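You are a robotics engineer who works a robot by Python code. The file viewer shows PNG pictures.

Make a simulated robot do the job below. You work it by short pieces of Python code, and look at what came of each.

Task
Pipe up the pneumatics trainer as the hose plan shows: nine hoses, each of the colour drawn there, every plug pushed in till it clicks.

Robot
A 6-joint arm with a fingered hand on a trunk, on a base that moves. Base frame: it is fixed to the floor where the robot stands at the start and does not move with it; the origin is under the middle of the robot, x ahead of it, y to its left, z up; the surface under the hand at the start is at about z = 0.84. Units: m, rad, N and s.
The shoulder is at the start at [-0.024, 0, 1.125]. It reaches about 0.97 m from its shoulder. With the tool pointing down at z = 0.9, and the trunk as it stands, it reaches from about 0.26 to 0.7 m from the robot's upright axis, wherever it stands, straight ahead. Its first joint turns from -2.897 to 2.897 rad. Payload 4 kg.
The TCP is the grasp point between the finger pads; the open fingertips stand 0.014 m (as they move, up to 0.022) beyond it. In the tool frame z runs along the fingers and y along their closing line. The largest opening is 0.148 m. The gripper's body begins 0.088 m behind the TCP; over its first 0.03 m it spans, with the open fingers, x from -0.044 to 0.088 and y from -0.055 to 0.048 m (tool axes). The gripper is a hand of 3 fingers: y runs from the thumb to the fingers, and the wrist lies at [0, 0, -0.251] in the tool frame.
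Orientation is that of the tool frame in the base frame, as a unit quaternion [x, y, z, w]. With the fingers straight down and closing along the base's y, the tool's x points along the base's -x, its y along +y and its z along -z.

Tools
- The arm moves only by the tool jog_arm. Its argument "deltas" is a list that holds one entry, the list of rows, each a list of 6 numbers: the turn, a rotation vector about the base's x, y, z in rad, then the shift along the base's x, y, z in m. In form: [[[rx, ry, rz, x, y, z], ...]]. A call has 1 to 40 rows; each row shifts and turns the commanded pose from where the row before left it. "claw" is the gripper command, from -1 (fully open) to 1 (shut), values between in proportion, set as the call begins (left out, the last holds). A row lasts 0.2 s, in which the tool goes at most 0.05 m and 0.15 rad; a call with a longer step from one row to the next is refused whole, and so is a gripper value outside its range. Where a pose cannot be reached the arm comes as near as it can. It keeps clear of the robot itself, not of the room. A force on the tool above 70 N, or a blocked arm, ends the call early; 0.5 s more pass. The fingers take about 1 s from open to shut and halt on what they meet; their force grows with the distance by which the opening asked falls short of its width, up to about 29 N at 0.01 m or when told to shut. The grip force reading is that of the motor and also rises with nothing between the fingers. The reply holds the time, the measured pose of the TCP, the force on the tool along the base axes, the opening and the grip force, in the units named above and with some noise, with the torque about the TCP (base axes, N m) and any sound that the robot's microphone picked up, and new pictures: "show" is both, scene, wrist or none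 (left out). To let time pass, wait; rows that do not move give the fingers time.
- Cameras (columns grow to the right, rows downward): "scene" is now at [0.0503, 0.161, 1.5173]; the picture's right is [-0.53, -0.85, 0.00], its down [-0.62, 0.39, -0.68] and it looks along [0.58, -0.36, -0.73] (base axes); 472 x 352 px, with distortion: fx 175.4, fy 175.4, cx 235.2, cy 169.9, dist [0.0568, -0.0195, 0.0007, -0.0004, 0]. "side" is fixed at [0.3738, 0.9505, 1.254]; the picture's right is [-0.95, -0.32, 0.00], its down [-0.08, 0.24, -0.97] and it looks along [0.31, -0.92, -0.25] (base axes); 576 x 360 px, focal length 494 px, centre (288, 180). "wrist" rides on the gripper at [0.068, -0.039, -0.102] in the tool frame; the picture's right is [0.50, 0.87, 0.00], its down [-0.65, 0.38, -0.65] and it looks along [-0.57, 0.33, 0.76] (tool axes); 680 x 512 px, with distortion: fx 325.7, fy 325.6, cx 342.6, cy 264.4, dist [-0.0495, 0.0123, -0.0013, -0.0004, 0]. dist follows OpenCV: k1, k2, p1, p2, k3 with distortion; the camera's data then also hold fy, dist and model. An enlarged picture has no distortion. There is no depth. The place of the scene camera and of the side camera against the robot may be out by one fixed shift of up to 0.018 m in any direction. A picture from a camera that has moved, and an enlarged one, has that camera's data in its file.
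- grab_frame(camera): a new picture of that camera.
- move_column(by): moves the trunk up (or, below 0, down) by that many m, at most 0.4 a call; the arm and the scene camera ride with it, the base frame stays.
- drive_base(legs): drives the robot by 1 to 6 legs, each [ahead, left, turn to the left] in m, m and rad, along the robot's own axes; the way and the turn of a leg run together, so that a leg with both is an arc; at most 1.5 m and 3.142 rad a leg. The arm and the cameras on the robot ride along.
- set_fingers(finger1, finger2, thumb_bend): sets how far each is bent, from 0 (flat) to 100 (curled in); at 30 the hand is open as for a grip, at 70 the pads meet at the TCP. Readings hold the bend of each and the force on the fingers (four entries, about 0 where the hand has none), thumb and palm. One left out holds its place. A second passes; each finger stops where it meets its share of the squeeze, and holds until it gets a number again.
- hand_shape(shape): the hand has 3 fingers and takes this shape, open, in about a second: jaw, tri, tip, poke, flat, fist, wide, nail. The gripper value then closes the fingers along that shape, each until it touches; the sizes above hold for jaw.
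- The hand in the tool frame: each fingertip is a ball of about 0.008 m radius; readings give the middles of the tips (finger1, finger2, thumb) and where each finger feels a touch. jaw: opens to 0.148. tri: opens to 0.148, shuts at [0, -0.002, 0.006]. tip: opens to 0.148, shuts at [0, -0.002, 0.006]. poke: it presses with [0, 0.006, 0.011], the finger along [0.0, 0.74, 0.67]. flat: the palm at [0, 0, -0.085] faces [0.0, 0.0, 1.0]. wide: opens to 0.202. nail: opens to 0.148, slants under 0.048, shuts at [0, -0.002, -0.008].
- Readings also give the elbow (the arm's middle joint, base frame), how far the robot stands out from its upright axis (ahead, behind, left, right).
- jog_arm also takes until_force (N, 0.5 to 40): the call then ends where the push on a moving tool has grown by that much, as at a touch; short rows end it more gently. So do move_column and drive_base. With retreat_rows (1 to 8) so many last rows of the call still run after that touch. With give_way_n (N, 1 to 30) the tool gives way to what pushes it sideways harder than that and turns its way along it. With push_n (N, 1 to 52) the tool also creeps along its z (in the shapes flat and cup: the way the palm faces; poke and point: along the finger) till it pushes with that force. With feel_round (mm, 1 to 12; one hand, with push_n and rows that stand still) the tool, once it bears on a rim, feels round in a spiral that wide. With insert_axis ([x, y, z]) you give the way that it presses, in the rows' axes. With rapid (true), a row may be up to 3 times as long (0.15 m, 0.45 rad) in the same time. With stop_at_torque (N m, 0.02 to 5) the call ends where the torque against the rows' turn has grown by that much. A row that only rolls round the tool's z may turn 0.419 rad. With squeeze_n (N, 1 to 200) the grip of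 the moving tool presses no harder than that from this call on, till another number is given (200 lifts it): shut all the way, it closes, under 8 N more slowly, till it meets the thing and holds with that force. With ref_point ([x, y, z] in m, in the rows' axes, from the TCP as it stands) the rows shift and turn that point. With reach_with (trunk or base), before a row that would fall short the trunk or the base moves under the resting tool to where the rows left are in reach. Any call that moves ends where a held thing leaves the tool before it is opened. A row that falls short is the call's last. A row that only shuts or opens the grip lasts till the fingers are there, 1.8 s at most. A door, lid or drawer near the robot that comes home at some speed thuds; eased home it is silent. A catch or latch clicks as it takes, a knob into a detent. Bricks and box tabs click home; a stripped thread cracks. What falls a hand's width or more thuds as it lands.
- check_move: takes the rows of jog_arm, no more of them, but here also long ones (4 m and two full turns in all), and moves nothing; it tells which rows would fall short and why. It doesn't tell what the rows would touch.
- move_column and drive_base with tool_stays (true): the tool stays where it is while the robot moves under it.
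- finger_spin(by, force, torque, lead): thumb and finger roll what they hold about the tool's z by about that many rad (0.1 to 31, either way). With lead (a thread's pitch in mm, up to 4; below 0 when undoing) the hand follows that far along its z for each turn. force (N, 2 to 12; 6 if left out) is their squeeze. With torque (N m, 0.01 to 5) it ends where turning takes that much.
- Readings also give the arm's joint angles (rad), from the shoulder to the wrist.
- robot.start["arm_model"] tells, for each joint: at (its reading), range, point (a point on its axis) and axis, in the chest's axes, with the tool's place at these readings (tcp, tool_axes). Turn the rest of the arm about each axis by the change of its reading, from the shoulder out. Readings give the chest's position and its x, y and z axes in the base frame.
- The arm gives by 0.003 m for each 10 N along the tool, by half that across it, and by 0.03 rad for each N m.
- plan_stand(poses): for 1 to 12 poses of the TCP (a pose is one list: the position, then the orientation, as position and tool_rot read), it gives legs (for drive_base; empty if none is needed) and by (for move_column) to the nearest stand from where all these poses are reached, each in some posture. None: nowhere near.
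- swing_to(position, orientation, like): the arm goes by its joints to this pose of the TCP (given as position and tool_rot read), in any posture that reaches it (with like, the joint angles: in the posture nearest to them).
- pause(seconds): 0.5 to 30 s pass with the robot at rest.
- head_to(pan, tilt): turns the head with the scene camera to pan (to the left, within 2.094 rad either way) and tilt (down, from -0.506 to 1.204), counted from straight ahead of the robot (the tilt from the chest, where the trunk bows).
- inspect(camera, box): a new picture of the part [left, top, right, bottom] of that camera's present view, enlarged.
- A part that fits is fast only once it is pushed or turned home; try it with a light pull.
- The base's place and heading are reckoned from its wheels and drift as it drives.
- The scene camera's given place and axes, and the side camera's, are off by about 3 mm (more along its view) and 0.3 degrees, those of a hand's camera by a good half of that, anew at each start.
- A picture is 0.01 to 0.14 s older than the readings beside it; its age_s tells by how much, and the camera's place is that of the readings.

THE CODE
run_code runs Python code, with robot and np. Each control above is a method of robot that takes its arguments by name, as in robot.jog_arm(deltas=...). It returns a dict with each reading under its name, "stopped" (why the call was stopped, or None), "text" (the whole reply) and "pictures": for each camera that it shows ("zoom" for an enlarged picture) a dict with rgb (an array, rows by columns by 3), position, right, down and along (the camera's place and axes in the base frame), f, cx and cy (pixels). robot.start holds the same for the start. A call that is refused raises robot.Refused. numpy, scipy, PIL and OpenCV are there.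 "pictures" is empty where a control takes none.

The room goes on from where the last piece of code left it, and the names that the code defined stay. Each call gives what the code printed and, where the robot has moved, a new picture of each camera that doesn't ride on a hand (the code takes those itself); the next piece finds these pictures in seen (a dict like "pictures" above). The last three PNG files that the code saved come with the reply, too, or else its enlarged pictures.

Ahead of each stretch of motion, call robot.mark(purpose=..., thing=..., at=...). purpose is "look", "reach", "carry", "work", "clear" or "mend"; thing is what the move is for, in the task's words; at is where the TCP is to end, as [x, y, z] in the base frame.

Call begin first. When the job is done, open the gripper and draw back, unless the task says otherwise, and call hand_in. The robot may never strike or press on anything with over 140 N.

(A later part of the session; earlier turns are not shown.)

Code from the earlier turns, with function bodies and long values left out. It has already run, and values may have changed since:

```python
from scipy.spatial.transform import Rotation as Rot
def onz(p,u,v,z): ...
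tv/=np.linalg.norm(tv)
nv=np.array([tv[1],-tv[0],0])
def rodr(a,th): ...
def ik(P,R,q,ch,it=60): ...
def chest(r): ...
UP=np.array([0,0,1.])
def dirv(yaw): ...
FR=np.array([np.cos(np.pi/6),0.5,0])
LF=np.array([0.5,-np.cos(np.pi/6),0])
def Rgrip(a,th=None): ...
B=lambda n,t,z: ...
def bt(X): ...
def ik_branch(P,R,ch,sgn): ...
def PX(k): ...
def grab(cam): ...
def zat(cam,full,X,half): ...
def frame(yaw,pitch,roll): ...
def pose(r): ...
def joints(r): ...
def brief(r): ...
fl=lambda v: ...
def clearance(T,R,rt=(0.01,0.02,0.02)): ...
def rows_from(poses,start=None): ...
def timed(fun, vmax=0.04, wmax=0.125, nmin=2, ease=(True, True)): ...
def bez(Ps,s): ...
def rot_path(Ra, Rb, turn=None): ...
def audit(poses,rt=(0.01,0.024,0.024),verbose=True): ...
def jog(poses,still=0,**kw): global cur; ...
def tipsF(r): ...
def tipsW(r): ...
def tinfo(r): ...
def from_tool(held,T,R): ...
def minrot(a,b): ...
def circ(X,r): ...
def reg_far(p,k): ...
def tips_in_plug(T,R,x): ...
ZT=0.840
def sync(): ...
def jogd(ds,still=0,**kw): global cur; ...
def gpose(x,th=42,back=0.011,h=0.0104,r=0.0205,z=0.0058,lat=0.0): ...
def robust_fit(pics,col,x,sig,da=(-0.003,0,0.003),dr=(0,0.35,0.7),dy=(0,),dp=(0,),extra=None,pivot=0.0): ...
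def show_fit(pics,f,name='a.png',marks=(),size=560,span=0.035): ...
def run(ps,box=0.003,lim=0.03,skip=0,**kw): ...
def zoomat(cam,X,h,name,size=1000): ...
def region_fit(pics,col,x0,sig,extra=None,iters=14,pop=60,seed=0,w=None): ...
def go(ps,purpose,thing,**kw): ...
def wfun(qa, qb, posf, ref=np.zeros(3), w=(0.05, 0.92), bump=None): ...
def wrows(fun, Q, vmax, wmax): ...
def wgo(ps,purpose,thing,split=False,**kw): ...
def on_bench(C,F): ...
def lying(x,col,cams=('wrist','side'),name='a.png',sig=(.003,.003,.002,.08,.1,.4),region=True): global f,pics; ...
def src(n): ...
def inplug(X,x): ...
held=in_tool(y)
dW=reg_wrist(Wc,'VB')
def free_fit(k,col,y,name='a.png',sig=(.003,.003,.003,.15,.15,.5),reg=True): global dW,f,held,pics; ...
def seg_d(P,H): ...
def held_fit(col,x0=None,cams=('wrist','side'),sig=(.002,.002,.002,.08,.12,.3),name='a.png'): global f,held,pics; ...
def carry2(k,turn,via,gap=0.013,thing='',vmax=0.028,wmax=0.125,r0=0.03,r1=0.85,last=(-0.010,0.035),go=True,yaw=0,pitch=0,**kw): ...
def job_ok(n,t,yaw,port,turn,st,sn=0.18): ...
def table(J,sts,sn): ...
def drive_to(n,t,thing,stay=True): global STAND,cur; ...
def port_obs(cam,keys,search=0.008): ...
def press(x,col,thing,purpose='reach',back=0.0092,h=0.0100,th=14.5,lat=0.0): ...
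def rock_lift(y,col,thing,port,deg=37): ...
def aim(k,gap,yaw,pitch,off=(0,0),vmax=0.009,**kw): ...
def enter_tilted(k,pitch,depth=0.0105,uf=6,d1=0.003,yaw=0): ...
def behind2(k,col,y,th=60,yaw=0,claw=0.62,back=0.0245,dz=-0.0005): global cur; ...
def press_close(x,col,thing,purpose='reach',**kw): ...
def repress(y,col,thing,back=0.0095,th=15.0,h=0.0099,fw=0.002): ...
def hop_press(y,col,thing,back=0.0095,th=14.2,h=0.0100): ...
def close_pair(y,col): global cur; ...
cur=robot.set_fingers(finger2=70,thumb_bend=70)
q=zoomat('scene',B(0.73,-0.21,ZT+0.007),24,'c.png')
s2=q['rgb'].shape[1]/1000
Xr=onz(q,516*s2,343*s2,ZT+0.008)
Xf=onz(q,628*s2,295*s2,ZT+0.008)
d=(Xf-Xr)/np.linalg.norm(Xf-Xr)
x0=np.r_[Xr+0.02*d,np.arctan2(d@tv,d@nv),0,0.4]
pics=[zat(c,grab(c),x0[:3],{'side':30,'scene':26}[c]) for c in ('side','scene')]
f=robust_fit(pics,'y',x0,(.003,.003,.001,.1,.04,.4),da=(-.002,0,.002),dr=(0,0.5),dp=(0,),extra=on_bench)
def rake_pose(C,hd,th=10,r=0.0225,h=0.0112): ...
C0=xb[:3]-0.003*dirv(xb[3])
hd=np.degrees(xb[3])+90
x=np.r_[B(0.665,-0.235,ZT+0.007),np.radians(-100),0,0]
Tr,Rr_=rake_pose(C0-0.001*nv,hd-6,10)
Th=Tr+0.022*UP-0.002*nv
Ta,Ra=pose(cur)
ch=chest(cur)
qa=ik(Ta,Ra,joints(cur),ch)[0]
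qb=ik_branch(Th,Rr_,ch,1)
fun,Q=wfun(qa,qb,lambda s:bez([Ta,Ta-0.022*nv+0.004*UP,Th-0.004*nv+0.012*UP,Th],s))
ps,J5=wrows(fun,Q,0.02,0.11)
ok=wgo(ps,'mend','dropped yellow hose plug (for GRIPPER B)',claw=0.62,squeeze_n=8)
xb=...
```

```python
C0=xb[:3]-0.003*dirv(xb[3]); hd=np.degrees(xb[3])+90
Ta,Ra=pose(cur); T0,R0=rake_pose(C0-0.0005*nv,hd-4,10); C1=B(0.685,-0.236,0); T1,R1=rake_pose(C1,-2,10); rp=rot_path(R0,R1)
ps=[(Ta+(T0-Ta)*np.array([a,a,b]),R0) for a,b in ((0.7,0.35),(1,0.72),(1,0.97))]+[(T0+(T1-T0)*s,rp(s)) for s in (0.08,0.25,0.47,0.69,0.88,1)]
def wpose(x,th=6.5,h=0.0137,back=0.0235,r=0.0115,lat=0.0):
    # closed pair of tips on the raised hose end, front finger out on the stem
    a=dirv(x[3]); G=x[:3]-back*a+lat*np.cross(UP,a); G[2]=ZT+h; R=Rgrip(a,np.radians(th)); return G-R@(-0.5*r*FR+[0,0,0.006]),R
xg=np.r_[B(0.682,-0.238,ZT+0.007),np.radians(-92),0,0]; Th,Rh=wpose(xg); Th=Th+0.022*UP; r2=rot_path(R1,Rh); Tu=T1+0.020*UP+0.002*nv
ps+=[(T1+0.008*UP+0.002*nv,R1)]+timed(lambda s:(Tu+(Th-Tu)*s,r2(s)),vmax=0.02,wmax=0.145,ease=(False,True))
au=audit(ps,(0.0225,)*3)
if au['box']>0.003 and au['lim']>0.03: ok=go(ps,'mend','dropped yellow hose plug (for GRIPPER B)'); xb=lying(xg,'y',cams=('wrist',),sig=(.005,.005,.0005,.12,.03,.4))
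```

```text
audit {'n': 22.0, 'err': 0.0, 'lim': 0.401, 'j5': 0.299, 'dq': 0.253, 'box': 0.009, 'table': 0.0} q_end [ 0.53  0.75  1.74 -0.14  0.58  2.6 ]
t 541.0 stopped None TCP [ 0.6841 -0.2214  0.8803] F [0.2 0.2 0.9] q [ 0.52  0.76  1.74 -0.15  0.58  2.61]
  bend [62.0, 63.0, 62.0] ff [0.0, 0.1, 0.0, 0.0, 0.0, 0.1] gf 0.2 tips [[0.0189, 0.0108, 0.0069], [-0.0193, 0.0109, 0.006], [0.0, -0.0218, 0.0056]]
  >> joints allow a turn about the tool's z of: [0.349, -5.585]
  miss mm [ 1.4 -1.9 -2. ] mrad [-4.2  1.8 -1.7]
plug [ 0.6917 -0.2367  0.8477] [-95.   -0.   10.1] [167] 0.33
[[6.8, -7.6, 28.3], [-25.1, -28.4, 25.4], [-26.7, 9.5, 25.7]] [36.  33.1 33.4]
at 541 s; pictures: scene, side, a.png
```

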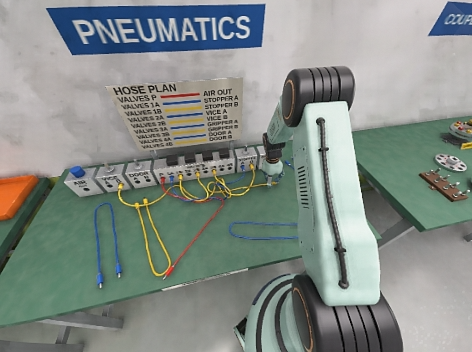

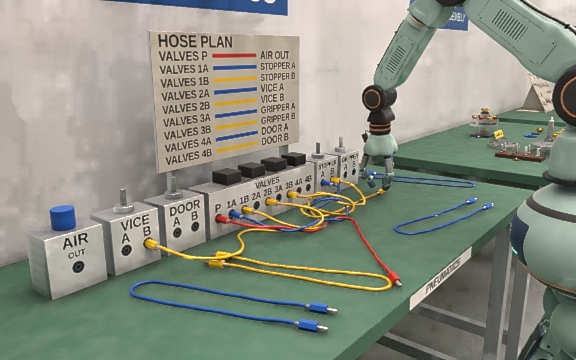

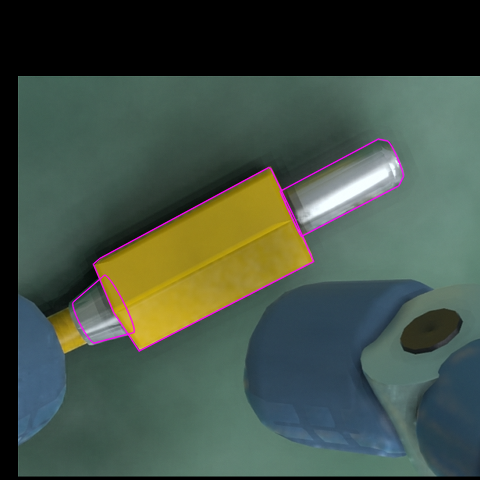

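```python
robot.mark(purpose='mend',thing='dropped yellow hose plug (for GRIPPER B)',at=fl(wpose(xb)[0]))
cur=robot.set_fingers(finger1=53,finger2=64,thumb_bend=64); brief(cur); print(tipsF(cur).round(1).tolist()); sync()
for th in (5,6.5,8):
    T,R=wpose(xb,th=th); print(th,[inplug(T+R@np.array(t),xb).tolist() for t in cur['fingertips']],np.round(clearance(T,R,(0.039,0.019,0.019)),3))
```

```text
t 542.2 stopped None TCP [ 0.684  -0.2215  0.8802] F [ 0.2 -0.5 -0.8] q [ 0.53  0.76  1.74 -0.15  0.58  2.61]
  bend [55.0, 64.0, 63.0] ff [0.1, 0.1, 0.1, 0.1, 0.0, 0.0] gf 0.0 tips [[0.0298, 0.018, 0.0059], [-0.0171, 0.0099, 0.0052], [0.0001, -0.0187, 0.006]]
  >> mean force: [-0.25, -0.19, -0.06]
[[34.8, -0.7, 5.9], [-9.9, -17.1, 5.2], [-9.3, 16.2, 6.0]]
5 [[16.9, -0.7, 17.3], [-27.7, -17.1, 14.1], [-27.0, 16.2, 13.4]] [0.024 0.002]
6.5 [[16.8, -0.7, 18.4], [-27.7, -17.1, 14.0], [-27.0, 16.2, 13.3]] [0.024 0.002]
8 [[16.6, -0.7, 19.4], [-27.7, -17.1, 13.9], [-27.0, 16.2, 13.2]] [0.025 0.002]
at 542 s; pictures: scene, side
```

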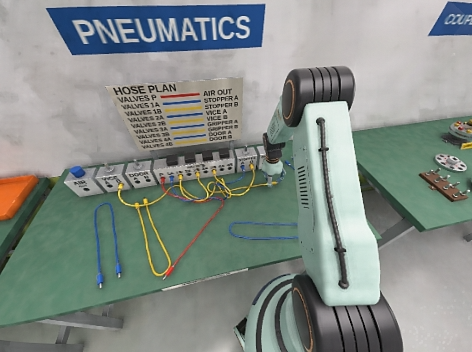

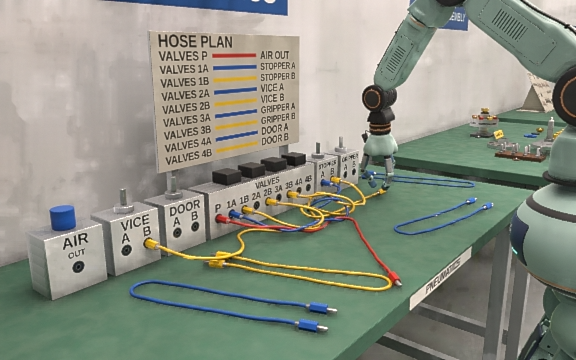

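```python
cur=robot.set_fingers(finger1=48); print(tipsF(cur).round(1).tolist()); sync()
def wide_press(x,col,thing,purpose='reach',hp=0.0135,h1=0.0178,back=0.0235):
    # tilt chosen so that the front tip stands at h1 and the closed pair at hp
    w=tipsF(cur); th=np.degrees(np.arcsin((h1-hp+(w[0,2]-6)*1e-3)/((w[0,0]+5.75)*1e-3))); Tg,Rg=wpose(x,th=th,h=hp,back=back,lat=-0.7e-3*w[0,1]); Ta,Ra=pose(cur); rp=rot_path(Ra,Rg)
    print('tilt',round(th,1),[inplug(Tg+Rg@np.array(t),x).tolist() for t in cur['fingertips']])
    ps=timed(lambda s:(bez([Ta,Tg+0.016*UP,Tg+0.008*UP,Tg],s),rp(min(1,s/0.7))),vmax=0.010,nmin=4); audit(ps,(0.042,0.019,0.019))
    if not go(ps,purpose,thing): return x
    tinfo(cur); x=x.copy(); x[4]=-0.21; x[2]=ZT+0.0098; y=lying(x,col,cams=('wrist',),sig=(.002,.002,.0005,.05,.04,.2)); F=frame(y[3],y[4],0); print('pitched',np.array([F.T@(t-y[:3])*1e3 for t in tipsW(cur)]).round(1).tolist()); return y
y=wide_press(xb,'y','dropped yellow hose plug (for GRIPPER B)','mend')
```

```text
[[48.0, 0.2, 5.6], [-9.9, -17.1, 5.2], [-9.3, 16.2, 6.0]]
tilt 4.2 [[30.1, 0.1, 17.8], [-27.7, -17.3, 14.0], [-27.0, 16.1, 13.2]]
audit {'n': 4.0, 'err': 0.0, 'lim': 0.404, 'j5': 0.577, 'dq': 0.048, 'box': 0.024, 'table': 0.002} q_end [ 0.54  0.81  1.68 -0.06  0.58  2.58]
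t 544.3 stopped None TCP [ 0.6919 -0.2187  0.8598] F [-0.6  0.1  0.9] q [ 0.54  0.81  1.69 -0.07  0.57  2.59]
  bend [48.0, 64.0, 63.0] ff [0.5, 0.0, 0.1, 0.0, 0.1, 0.0] gf 0.6 tips [[0.0417, 0.0238, 0.0056], [-0.0171, 0.0099, 0.0052], [0.0001, -0.0187, 0.006]]
  >> touch: [[0.0411, 0.0217, 0.0129], -, -]
  >> joints allow a turn about the tool's z of: [0.349, -5.585]
  miss mm [-1.2 -0.2 -0.1] mrad [-1.5 -2.3 -3.1]
  touch f1 [46.4  1.8 12.9] h 10.3
plug [ 0.692  -0.2374  0.8478] [-95.4  -3.1  -7.9] [135] 0.4
[[29.9, -1.0, 9.9], [-27.8, -18.6, 5.9], [-27.2, 14.8, 5.3]] [17.7 13.8 13.1]
pitched [[29.3, -1.0, 11.5], [-28.1, -18.6, 4.4], [-27.5, 14.8, 3.8]]
at 544 s; pictures: scene, side, a.png
```

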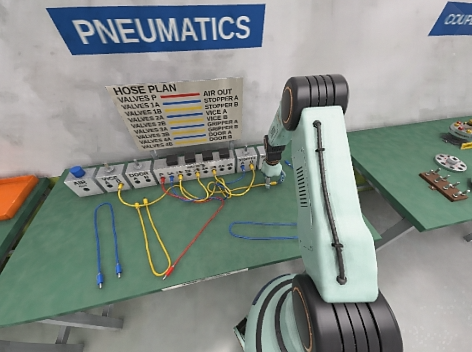

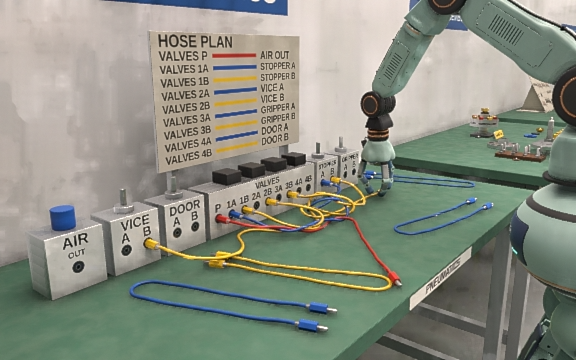

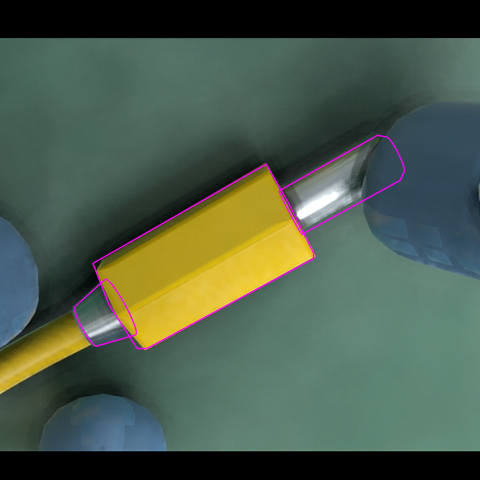

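```python
def tilt_wide(y,col,deg,d=(0,0,0)):
    Ta,Ra=pose(cur); a=dirv(y[3]); l=np.cross(UP,a); P=tipsW(cur)[1:].mean(0); D=(d[0]*a+d[1]*l+d[2]*UP)*1e-3
    jog([(P+rodr(l,np.radians(deg*s))@(Ta-P)+D*s,rodr(l,np.radians(deg*s))@Ra) for s in (0.6,1)]); sync(); tinfo(cur)
    x=y.copy(); x[4]=-0.21; x[2]=ZT+0.0098; y=lying(x,col,cams=('wrist',),sig=(.002,.002,.0005,.05,.04,.2)); F=frame(y[3],y[4],0); print('pitched',np.array([F.T@(t-y[:3])*1e3 for t in tipsW(cur)]).round(1).tolist()); return y
y=tilt_wide(y,'y',3.2,d=(0,1.0,-0.4)); zoomat('side',y[:3],22,'b.png');
```

```text
t 545.2 stopped None TCP [ 0.6935 -0.2195  0.8593] F [-0.9 -0.4  0. ] q [0.56 0.82 1.68 0.04 0.58 2.47]
  bend [48.0, 64.0, 63.0] ff [0.1, 0.0, 0.0, 0.0, 0.0, 0.0] gf 0.0 tips [[0.0423, 0.0251, 0.0062], [-0.0171, 0.0099, 0.0052], [0.0001, -0.0187, 0.006]]
  >> joints allow a turn about the tool's z of: [0.524, -5.411]
  miss mm [ 0.1 -0.1  0.5] mrad [ 1.1 -0.5  2.3]
plug [ 0.6982 -0.2366  0.8507] [-95.  -12.1   1.8] [151] 0.49
[[32.3, -7.2, 4.3], [-26.8, -23.6, 4.1], [-26.1, 9.7, 3.4]] [14.9 14.8 14.1]
pitched [[30.7, -7.2, 11.0], [-27.0, -23.6, -1.6], [-26.2, 9.7, -2.1]]
at 545 s; pictures: scene, side, a.png, b.png
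```

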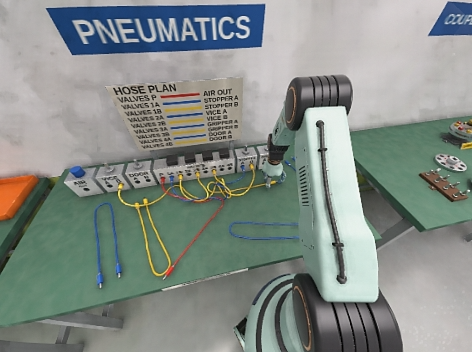

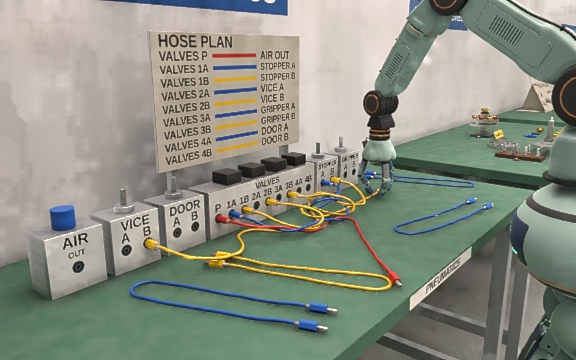

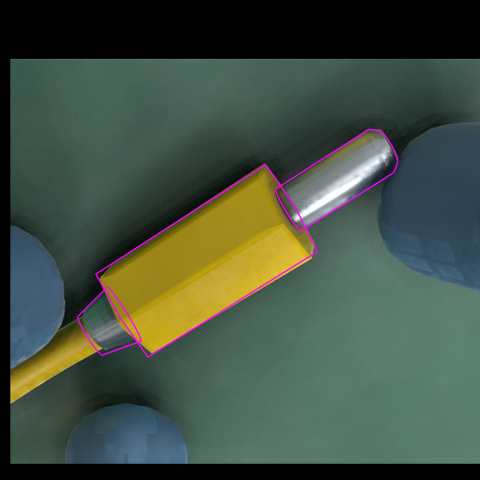

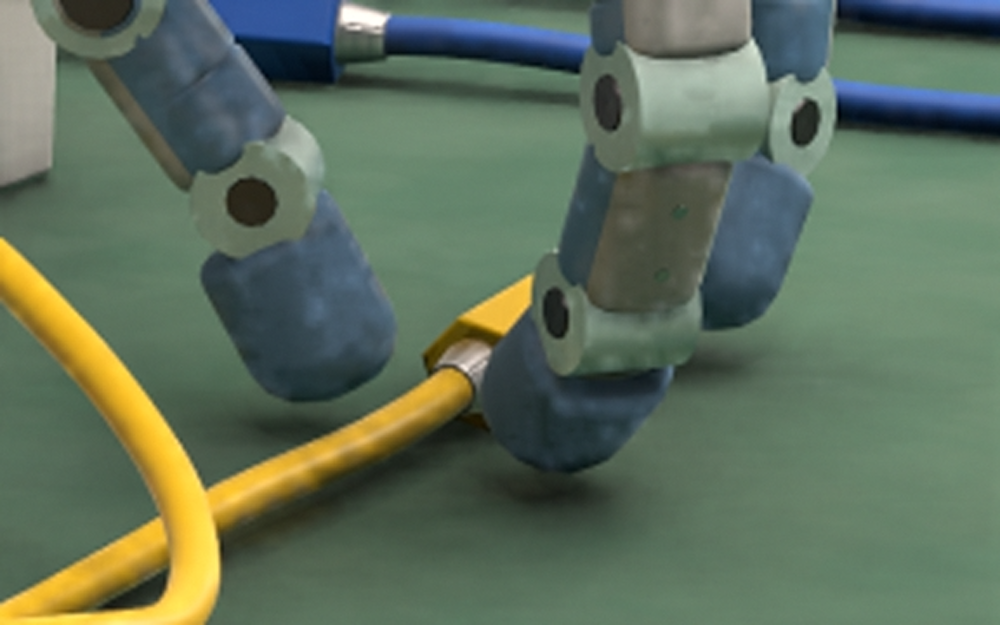

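```python
jogd([(0,0,4),(0,0,6)])
cur=robot.set_fingers(finger1=52); print(tipsF(cur).round(1).tolist())
x=y.copy(); x[2]=ZT+0.0073; x[4]=0; xb=lying(x,'y',cams=('wrist',),sig=(.002,.002,.0004,.05,.015,.2),name='b.png')
if 39<tipsF(cur)[0,0]<43.5 and abs(xb[4])<0.06: y=wide_press(xb,'y','dropped yellow hose plug (for GRIPPER B)','mend',h1=0.0160)
```

```text
t 546.1 stopped None TCP [ 0.6932 -0.2186  0.8696] F [-0.2  0.6  0.2] q [0.56 0.8  1.68 0.04 0.6  2.47]
  bend [48.0, 64.0, 63.0] ff [0.0, 0.1, 0.0, 0.1, 0.0, 0.0] gf 0.1 tips [[0.0423, 0.0251, 0.0062], [-0.0171, 0.0099, 0.0052], [0.0001, -0.0187, 0.006]]
  >> joints allow a turn about the tool's z of: [0.524, -5.411]
  moved [-0.6  0.2 10.7]
[[41.7, -0.0, 5.8], [-9.9, -17.1, 5.2], [-9.3, 16.2, 6.0]]
plug [ 0.6957 -0.2359  0.8487] [-87.5   3.   13. ] [164] 0.25
[[24.3, -7.8, 17.1], [-29.0, -17.9, 16.8], [-24.0, 15.1, 16.1]] [25.8 25.5 24.8]
tilt 2.8 [[23.9, -0.0, 16.0], [-27.6, -17.1, 14.1], [-27.0, 16.3, 13.3]]
audit {'n': 4.0, 'err': 0.0, 'lim': 0.557, 'j5': 0.574, 'dq': 0.045, 'box': 0.018, 'table': 0.002} q_end [ 0.55  0.82  1.68 -0.02  0.57  2.4 ]
t 548.1 stopped None TCP [ 0.6943 -0.2184  0.8613] F [ 0.  -0.9  3.9] q [ 0.55  0.82  1.67 -0.03  0.58  2.4 ]
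  bend [52.0, 64.0, 63.0] ff [4.7, 0.0, 0.0, 0.0, 0.1, 0.0] gf 2.3 tips [[0.0361, 0.0209, 0.0058], [-0.0171, 0.0099, 0.0052], [0.0001, -0.0187, 0.006]]
  >> touch: [[0.0372, 0.0196, 0.0145], -, -]
  >> joints allow a turn about the tool's z of: [0.524, -5.411]
  miss mm [-0.6 -0.6  1.5] mrad [-4.7  0.9  3.2]
  touch f1 [42.   1.6 14.5] h 9.2
plug [ 0.6983 -0.2381  0.8506] [-89.1 -14.4  -3.1] [138] 0.21
[[23.6, -1.0, 7.3], [-27.4, -19.7, 5.2], [-27.8, 13.7, 4.4]] [17.9 15.9 15. ]
pitched [[21.0, -1.0, 12.9], [-27.9, -19.7, -1.7], [-28.0, 13.7, -2.7]]
at 548 s; pictures: scene, side, b.png, a.png
```

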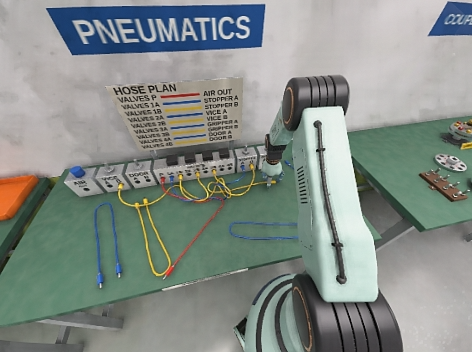

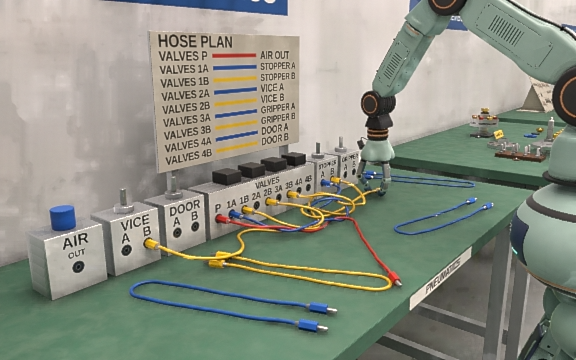

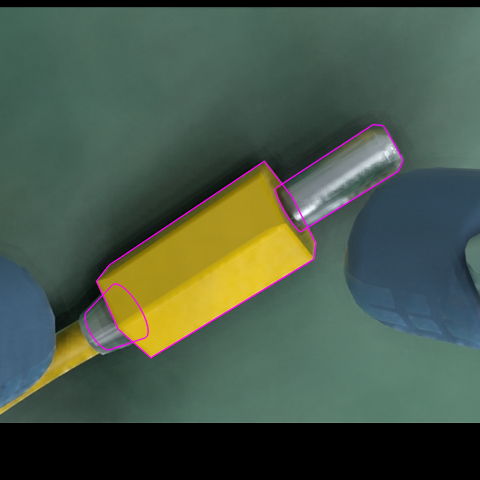

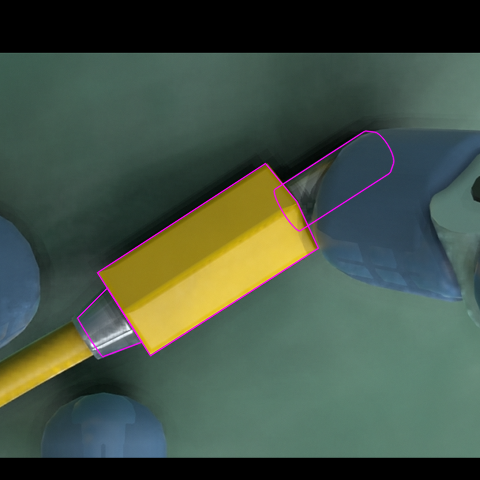

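```python
cur=robot.set_fingers(finger2=70,thumb_bend=70); brief(cur); tinfo(cur); print(tipsF(cur).round(1).tolist())
y=held_fit('y',y,cams=('wrist',),sig=(.002,.002,.001,.08,.04,.2)); zoomat('side',y[:3],22,'b.png');
```

```text
t 549.4 stopped None TCP [ 0.6944 -0.218   0.8612] F [1.  0.7 4.6] q [ 0.55  0.82  1.67 -0.03  0.58  2.41]
  bend [52.0, 68.0, 69.0] ff [4.2, 0.0, 0.1, 0.0, 0.0, 0.0] gf 2.3 tips [[0.0361, 0.0209, 0.0058], [-0.0095, 0.0063, 0.0068], [-0.0003, -0.0107, 0.0071]]
  >> mean force: [0.34, -0.75, 4.65]
  >> touch: [[0.0372, 0.0206, 0.015], -, -]
  touch f1 [42.5  0.8 15. ] h 8.5
[[41.7, -0.0, 5.8], [-5.1, -10.2, 6.8], [-5.6, 9.1, 7.1]]
plug [ 0.6964 -0.2362  0.8502] [-86.5 -14.2  -1.6] [136] 0.24
tips [[21.3, -0.6, 12.9], [-23.2, -10.1, -1.9], [-23.4, 9.2, -2.3]] pitch in hand 72.7 yaw 0.8
at 549 s; pictures: scene, side, a.png, b.png
```

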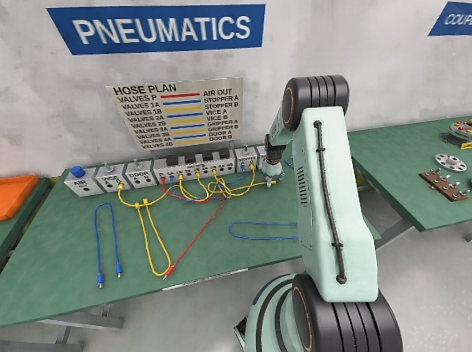

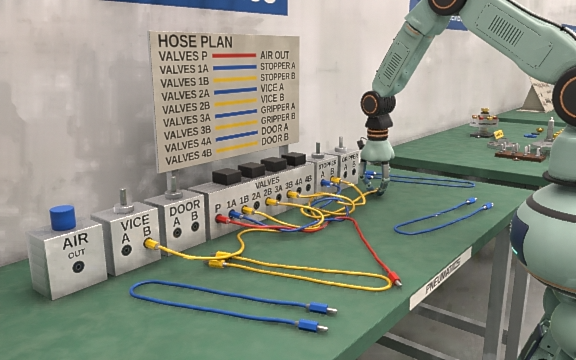

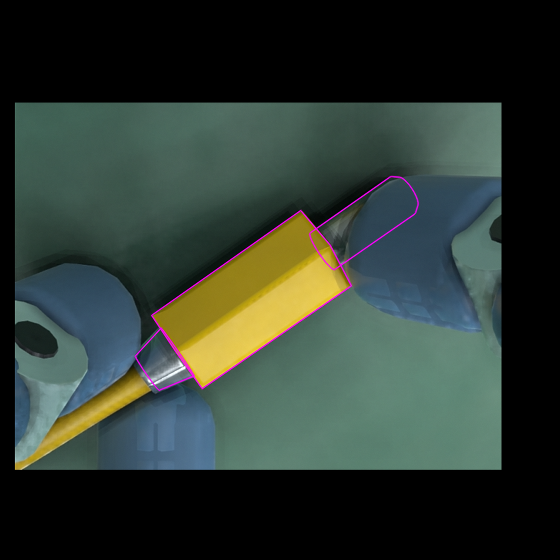

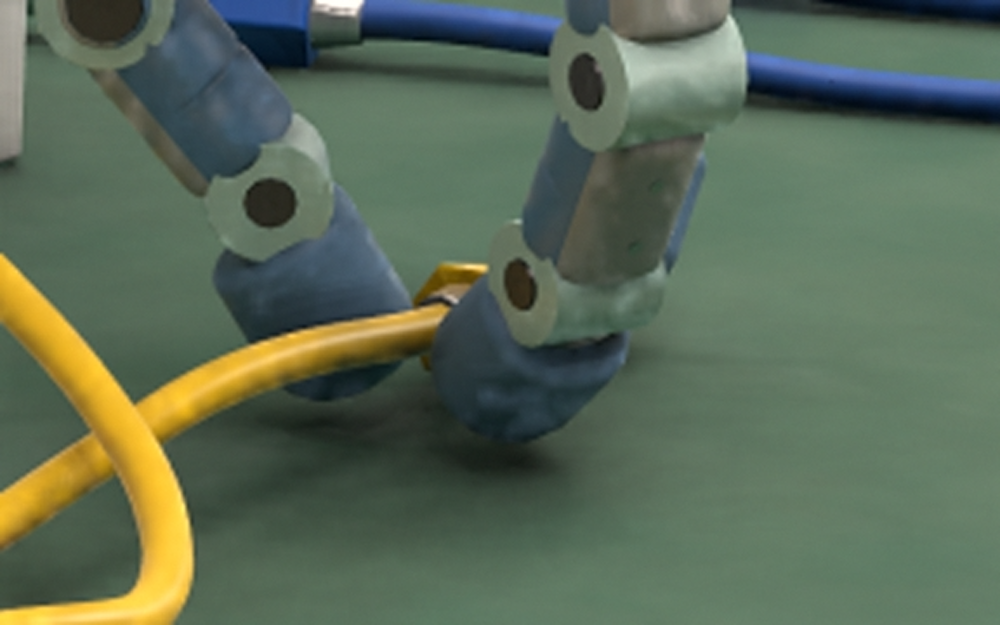

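```python
def pinch_path(ctrl,hd1,th1,uy=(0.0,1.0),ut=(0.0,1.0),th_mid=None,vmax=0.02,wmax=0.12):
    Ta,Ra=pose(cur); ref=np.mean(cur['fingertips'][1:],0); P0=Ta+Ra@ref; l=Ra@LF; hd0=np.degrees(np.arctan2(-l@nv,l@tv)); a0=dirv(np.radians(hd0)); th0=np.degrees(np.arctan2(Ra[:,2]@a0,-Ra[2,2]))
    E=Rot.from_matrix(Ra@Rgrip(a0,np.radians(th0)).T).as_rotvec(); hd1=hd1 if abs(hd1-hd0)<250 else hd1-360*np.sign(hd1-hd0)
    sm=lambda s,w:(lambda u:0.6*u+0.4*u*u*(3-2*u))(np.clip((s-w[0])/(w[1]-w[0]),0,1))
    def fun(s):
        th=th0+(th1-th0)*sm(s,ut) if th_mid is None else th0+(th_mid-th0)*min(1,s/0.15)+(th1-th_mid)*sm(s,ut)
        R=Rot.from_rotvec(E*max(0,1-4*s)).as_matrix()@Rgrip(dirv(np.radians(hd0+(hd1-hd0)*sm(s,uy))),np.radians(th)); return bez([P0]+list(ctrl),s)-R@ref,R
    return timed(fun,vmax=vmax,wmax=wmax)
h=ZT+0.0165
ps=pinch_path([B(0.693,-0.25,h+0.002),B(0.69,-0.275,h),B(0.70,-0.272,h),B(0.708,-0.270,h-0.001)],10,47,uy=(0.04,0.68),ut=(0.5,1.0),th_mid=10)
au=audit(ps,(0.042,0.012,0.012)); q=joints(cur); ch=chest(cur)
for p_ in ps: q=ik(*p_,q,ch)[0]; print(q[3:].round(2),end=' ')
print(robot.check_move(deltas=[rows_from(ps)])['text'][:300])
```

```text
audit {'n': 21.0, 'err': 0.0, 'lim': 0.48, 'j5': 0.243, 'dq': 0.588, 'box': 0.019, 'table': 0.005} q_end [ 0.85  0.85  2.09  2.33  0.74 -1.89]
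[-0.11  0.57  2.46] [-0.19  0.53  2.43] [-0.26  0.49  2.38] [-0.24  0.46  2.25] [-0.22  0.44  2.1 ] [-0.19  0.41  1.95] [-0.15  0.39  1.79] [-0.11  0.38  1.62] [-0.05  0.36  1.44] [0.01 0.36 1.25] [0.08 0.35 1.07] [0.14 0.36 0.88] [0.25 0.32 0.66] [0.44 0.27 0.36] [ 0.75  0.24 -0.07] [ 1.16  0.25 -0.59] [ 1.71  0.31 -1.18] [ 2.06  0.43 -1.56] [ 2.24  0.58 -1.77] [ 2.31  0.69 -1.86] [ 2.33  0.74 -1.89] every row is in reach
fingertips at the last pose, as now bent (base frame): [[0.598, -0.508, 0.888], [0.565, -0.512, 0.853], [0.569, -0.492, 0.853]]
at 549 s; pictures: scene, side
```

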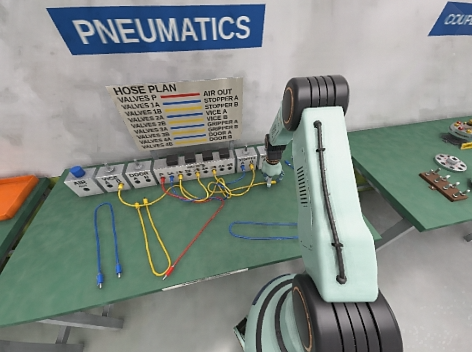

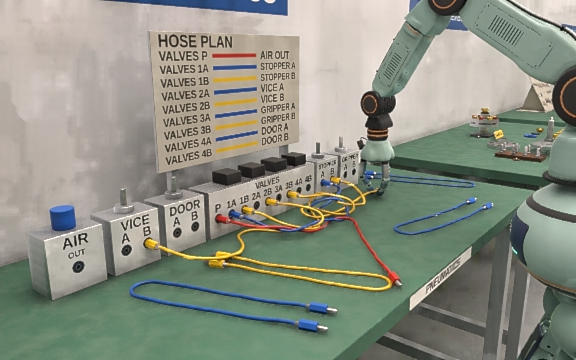

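```python
def split_rows(ps,dq=0.3):
    q=joints(cur); ch=chest(cur); prev=pose(cur); out=[]
    for p_ in ps:
        q1=ik(*p_,q,ch)[0]; m=int(np.ceil(np.abs(q1-q).max()/dq)); rp=rot_path(prev[1],p_[1])
        out+=[(prev[0]+(p_[0]-prev[0])*i/m,rp(i/m)) for i in range(1,m+1)]; q=q1; prev=p_
    return out
ps=split_rows(ps); print(len(ps))
ok=go(ps,'carry','yellow hose plug to GRIPPER B'); tinfo(cur); print(tipsF(cur).round(1).tolist())
x0=from_tool(held,*pose(cur)); P=tipsW(cur)[1:].mean(0); x0[4]=0.15; x0[3]=-0.1; x0[:3]=P+0.0235*frame(x0[3],x0[4],0)[:,0]+0.002*UP
y=held_fit('y',x0,cams=('wrist','side'),sig=(.004,.004,.004,.2,.2,.5))
```

```text
26
t 554.9 stopped None TCP [ 0.7065 -0.2702  0.8612] F [-1.   1.5  0.3] q [ 0.85  0.86  2.08  2.33  0.73 -1.88]
  bend [53.0, 66.0, 70.0] ff [0.0, 0.3, 0.0, 0.0, 0.0, 0.0] gf 0.5 tips [[0.0337, 0.0209, 0.005], [-0.0104, 0.0068, 0.0077], [-0.0002, -0.0121, 0.0081]]
  >> touch: [-, [-0.0064, 0.0094, 0.0105], -]
  >> joints allow a turn about the tool's z of: [4.887, -1.047]
  miss mm [ 0.  -0.5 -2.9] mrad [ 2.  10.1 -3.2]
  touch f2 [ -0.8 -11.3  10.5] h 13.2
[[39.6, -1.2, 5.0], [-5.6, -11.1, 7.7], [-6.2, 10.4, 8.1]]
plug [ 0.7282 -0.2802  0.8614] [-25.8  23.9  42.3] [137, 86] 0.37
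tips [[12.1, 16.0, 22.0], [-18.6, -8.9, -2.4], [-30.4, 8.5, 2.1]] pitch in hand 72.3 yaw -32.0
at 555 s; pictures: scene, side, a.png
```

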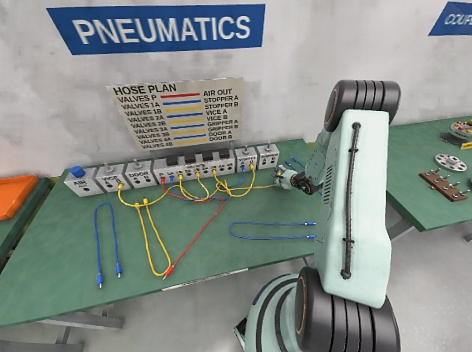

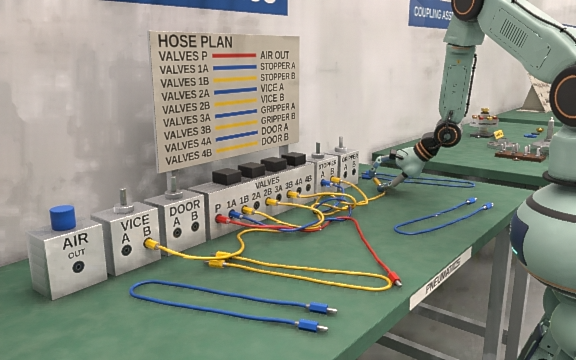

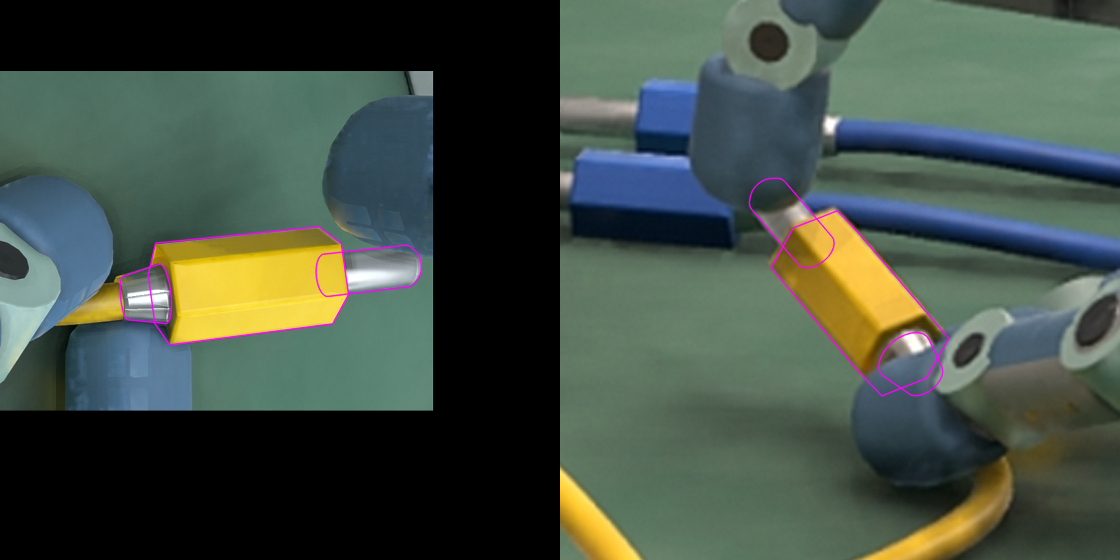

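```python
cur=robot.set_fingers(finger1=64); print(tipsF(cur).round(1).tolist(),cur['finger forces']); y=held_fit('y',cams=('wrist',),name='b.png')
def aim_hand(k,gap,hd,th,off=(0,0),vmax=0.012,**kw):
    # the hand takes heading hd and lean th; the stem's tip goes in front of the port
    Xt=PX(k)-dW-gap*nv+off[0]*tv+off[1]*UP; Ta,Ra=pose(cur); Rb=Rgrip(dirv(np.radians(hd)),np.radians(th)); rp=rot_path(Ra,Rb); tipT=held[0]+0.030*held[1][:,0]; Ca=Ta+Ra@tipT
    def fun(s): d=Xt-Ca; dn=(d@nv)*nv; return Ca+dn*s*(0.4+0.6*s)+(d-dn)*s-rp(s)@tipT,rp(s)
    ps=timed(fun,vmax=vmax,wmax=0.09,nmin=2); print('plug would be',np.degrees(from_tool(held,*ps[-1])[3:5]).round(1)); return run(ps,**kw)
robot.mark(purpose='carry',thing='yellow hose plug to GRIPPER B',at=fl(PX('GB')-0.06*nv))
aim_hand('GB',0.012,28,33); tinfo(cur); y=free_fit('GB','y',from_tool(held,*pose(cur)),sig=(.003,.003,.003,.15,.15,.4))
```

```text
[[29.6, 0.1, 6.6], [-5.6, -11.1, 7.7], [-6.2, 10.4, 8.1]] [0.0, 0.3, 0.0, 0.0, 0.0, 0.0]
plug [ 0.728  -0.2797  0.8616] [-25.   25.2  38.8] [89] 0.33
tips [[4.2, 13.7, 16.1], [-18.7, -8.8, -2.2], [-30.2, 8.7, 2.5]] pitch in hand 73.6 yaw -31.0
plug would be [-4.1 14.1]
audit {'n': 7.0, 'err': 0.0, 'lim': 0.502, 'j5': 0.518, 'dq': 0.203, 'box': 0.032, 'table': -0.0} q_end [ 0.82  0.82  1.79  1.37  0.52 -1.13]
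t 557.8 stopped None TCP [ 0.7411 -0.2651  0.881 ] F [ 0.4  0.6 -0.7] q [ 0.82  0.82  1.78  1.38  0.52 -1.14]
  bend [64.0, 66.0, 70.0] ff [0.1, 0.0, 0.0, 0.1, 0.0, 0.1] gf 0.1 tips [[0.0172, 0.0099, 0.0053], [-0.0104, 0.0068, 0.0077], [-0.0002, -0.0121, 0.0081]]
  >> joints allow a turn about the tool's z of: [4.189, -1.745]
  miss mm [-0.8  1.2 -0.4] mrad [ 3.2 -3.7  5.6]
  wrist reg [ 0.9 -0.1 -1.5] [('GA', np.float64(11.09), 72)]
   side reg [ 0.  0. -0.] 2
plug [ 0.7651 -0.2683  0.8777] [-7.9 12.3 21.1] [63, 82] 0.32
tip vs port [-12.3  -1.8  -0.8]
tips [[-4.3, 11.2, 11.1], [-17.0, -9.6, -2.5], [-29.8, 7.6, -0.4]]
at 559 s; pictures: scene, side, b.png, a.png
```

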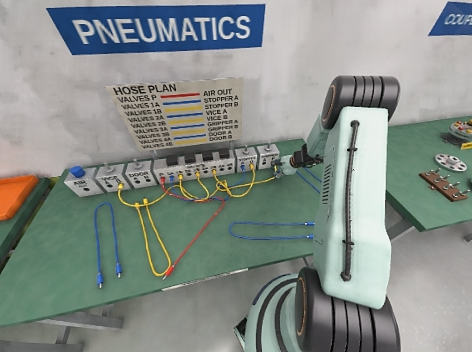

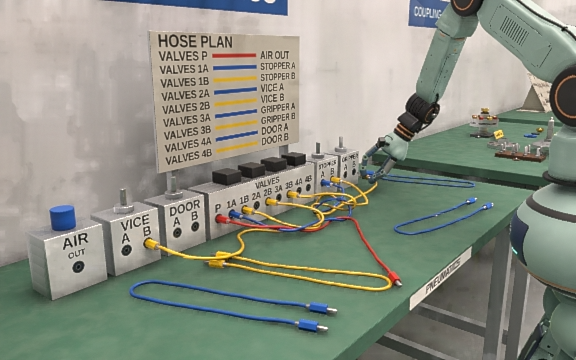

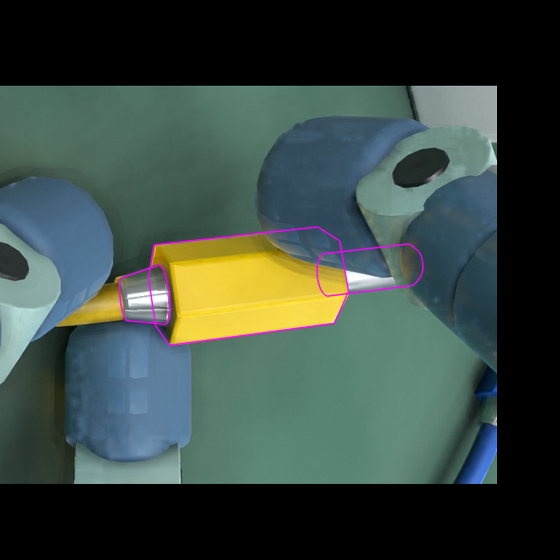

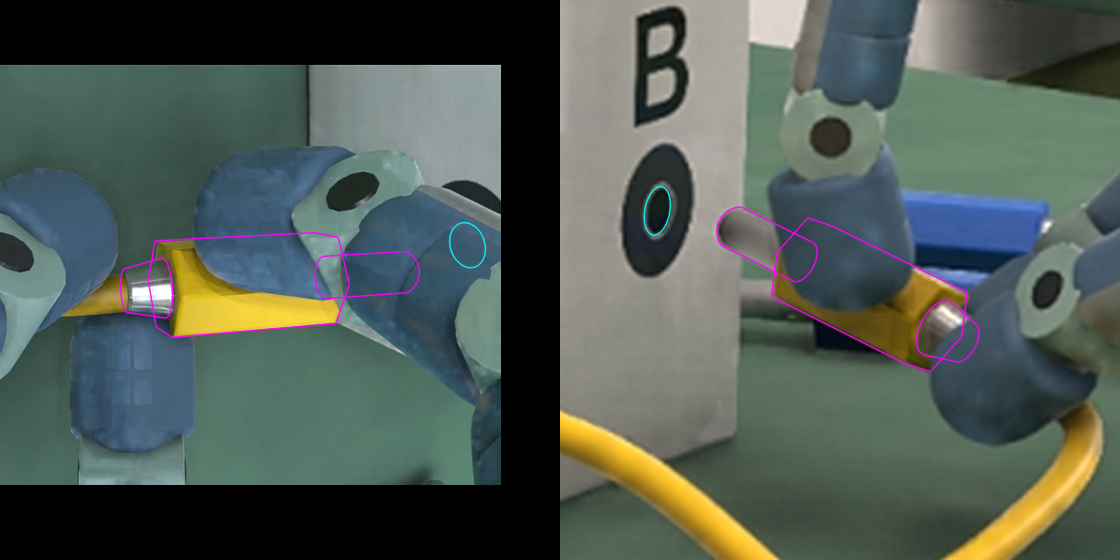

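```python
def enter_tilted(k,pitch,depth=0.0095,uf=6,d1=0.003,yaw=0):
    Ta,Ra=pose(cur); X=PX(k)-dW; a=frame(np.radians(yaw),np.radians(pitch),0)[:,0]; tipT=held[0]+0.030*held[1][:,0]; Ca=Ta+Ra@tipT
    Rb=minrot(Ra@held[1][:,0],a)@Ra; sd=a-(a@nv)*nv; X0=X-0.002*sd; Cb=X0-0.003*a; Tb=Cb-Rb@tipT; rp=rot_path(Ra,Rb); ps=[]
    n=max(2,int(np.ceil(np.linalg.norm(Cb-Ca)/0.004)))
    for s in np.arange(1,n+1)/n: d=Cb-Ca; dn=(d@nv)*nv; u=min(1,1.4*s); ps.append((Ca+dn*s+(d-dn)*u-rp(u)@tipT,rp(u)))
    m=int(np.ceil((0.003+d1)/0.002)); ps+=[(Tb+a*(0.003+d1)*i/m,Rb) for i in range(1,m+1)]
    T1=ps[-1][0]; P=T1+Rb@np.mean(cur['fingertips'][1:],0); ax=P-(X0+d1*a); L=-(ax@a); Pp=X0+d1*a-L*a; side=(Pp-X)-((Pp-X)@nv)*nv
    m=int(np.ceil((depth-d1)/0.0019)); ps+=[(T1+nv*(depth-d1)*i/m-side*min(1,1.2*i/m),Rb) for i in range(1,m+1)]
    robot.mark(purpose='work',thing='push the plug into '+k,at=fl(ps[-1][0])); audit(ps,(0.018,0.012,0.012)); print('side',bt(side)*1e3)
    jog(ps,until_force=uf); sync(); tinfo(cur); print(tipsF(cur).round(1).tolist())
def in_fit(k,col,depth,roll=0.3):
    # both cameras, the plug's axis through the port's mouth
    global dW,pics,f,held
    sync(); Wc=grab('wrist'); X=PX(k); p=zat('wrist',Wc,np.array([X-0.055*nv,X+0.005*nv]),70); p['position']=p['position']+dW
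    q=zat('side',grab('side'),X-0.02*nv,36); q['position']=q['position']+reg_far(q,k); pics=[p,q]
    def ex(C,F):
        a=F[:,0]; s=((X-C)@nv)/(a@nv); d=C+s*a-X; return np.r_[d@tv/0.001,d[2]/0.001]
    x1,s_=region_fit(pics,col,np.r_[X-(0.030-depth)*nv,0,0,roll],np.array([.003,.002,.002,.08,.08,.4]),extra=ex,iters=10,pop=40); f=robust_fit(pics,col,x1,(.002,.0015,.0015,.06,.06,.3),da=(0,),dr=(0,0.5),extra=ex); y=f['x'].copy()
    show_fit(pics,f,'a.png',marks=[circ(X,0.004)],span=0.04); dep=((y[:3]+0.03*frame(*y[3:])[:,0]-X)@nv); y[:3]-=dW
    print('depth',round(dep*1e3,1),'tips in plug',tips_in_plug(*pose(cur),np.r_[y[:5],0]).round(1).tolist(),'tilt',np.degrees(y[3:5]).round(1)); return y
enter_tilted('GB',9,yaw=-5); y=in_fit('GB','y',0.008)
```

```text
audit {'n': 10.0, 'err': 0.0, 'lim': 0.816, 'j5': 0.537, 'dq': 0.117, 'box': 0.007, 'table': 0.025} q_end [ 0.81  0.84  1.64  1.06  0.58 -0.84]
side [-0.      4.511  -8.1977]
t 562.0 stopped None TCP [ 0.7623 -0.2697  0.8927] F [-3.   1.5 -0.9] q [ 0.81  0.84  1.65  1.07  0.58 -0.84]
  bend [64.0, 66.0, 70.0] ff [0.1, 0.0, 0.0, 0.0, 0.0, 0.0] gf 0.1 tips [[0.0172, 0.0099, 0.0053], [-0.0118, 0.007, 0.0076], [-0.0002, -0.0121, 0.0081]]
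  >> joints allow a turn about the tool's z of: [3.84, -2.094]
  miss mm [-1.1  1.  -2. ] mrad [ 3.5  0.7 -3.1]
[[19.8, 0.0, 5.3], [-6.7, -12.0, 7.6], [-6.2, 10.4, 8.1]]
   side reg [-0. -0. -0.] 2
plug [ 0.7845 -0.2701  0.8848] [-1.3  0.8 17.3] [59, 80] 0.35
depth 8.0 tips in plug [[-3.7, 9.6, 12.5], [-15.9, -11.8, -3.2], [-27.2, 7.5, -2.8]] tilt [-1.3  0.8]
at 562 s; pictures: scene, side, a.png
```

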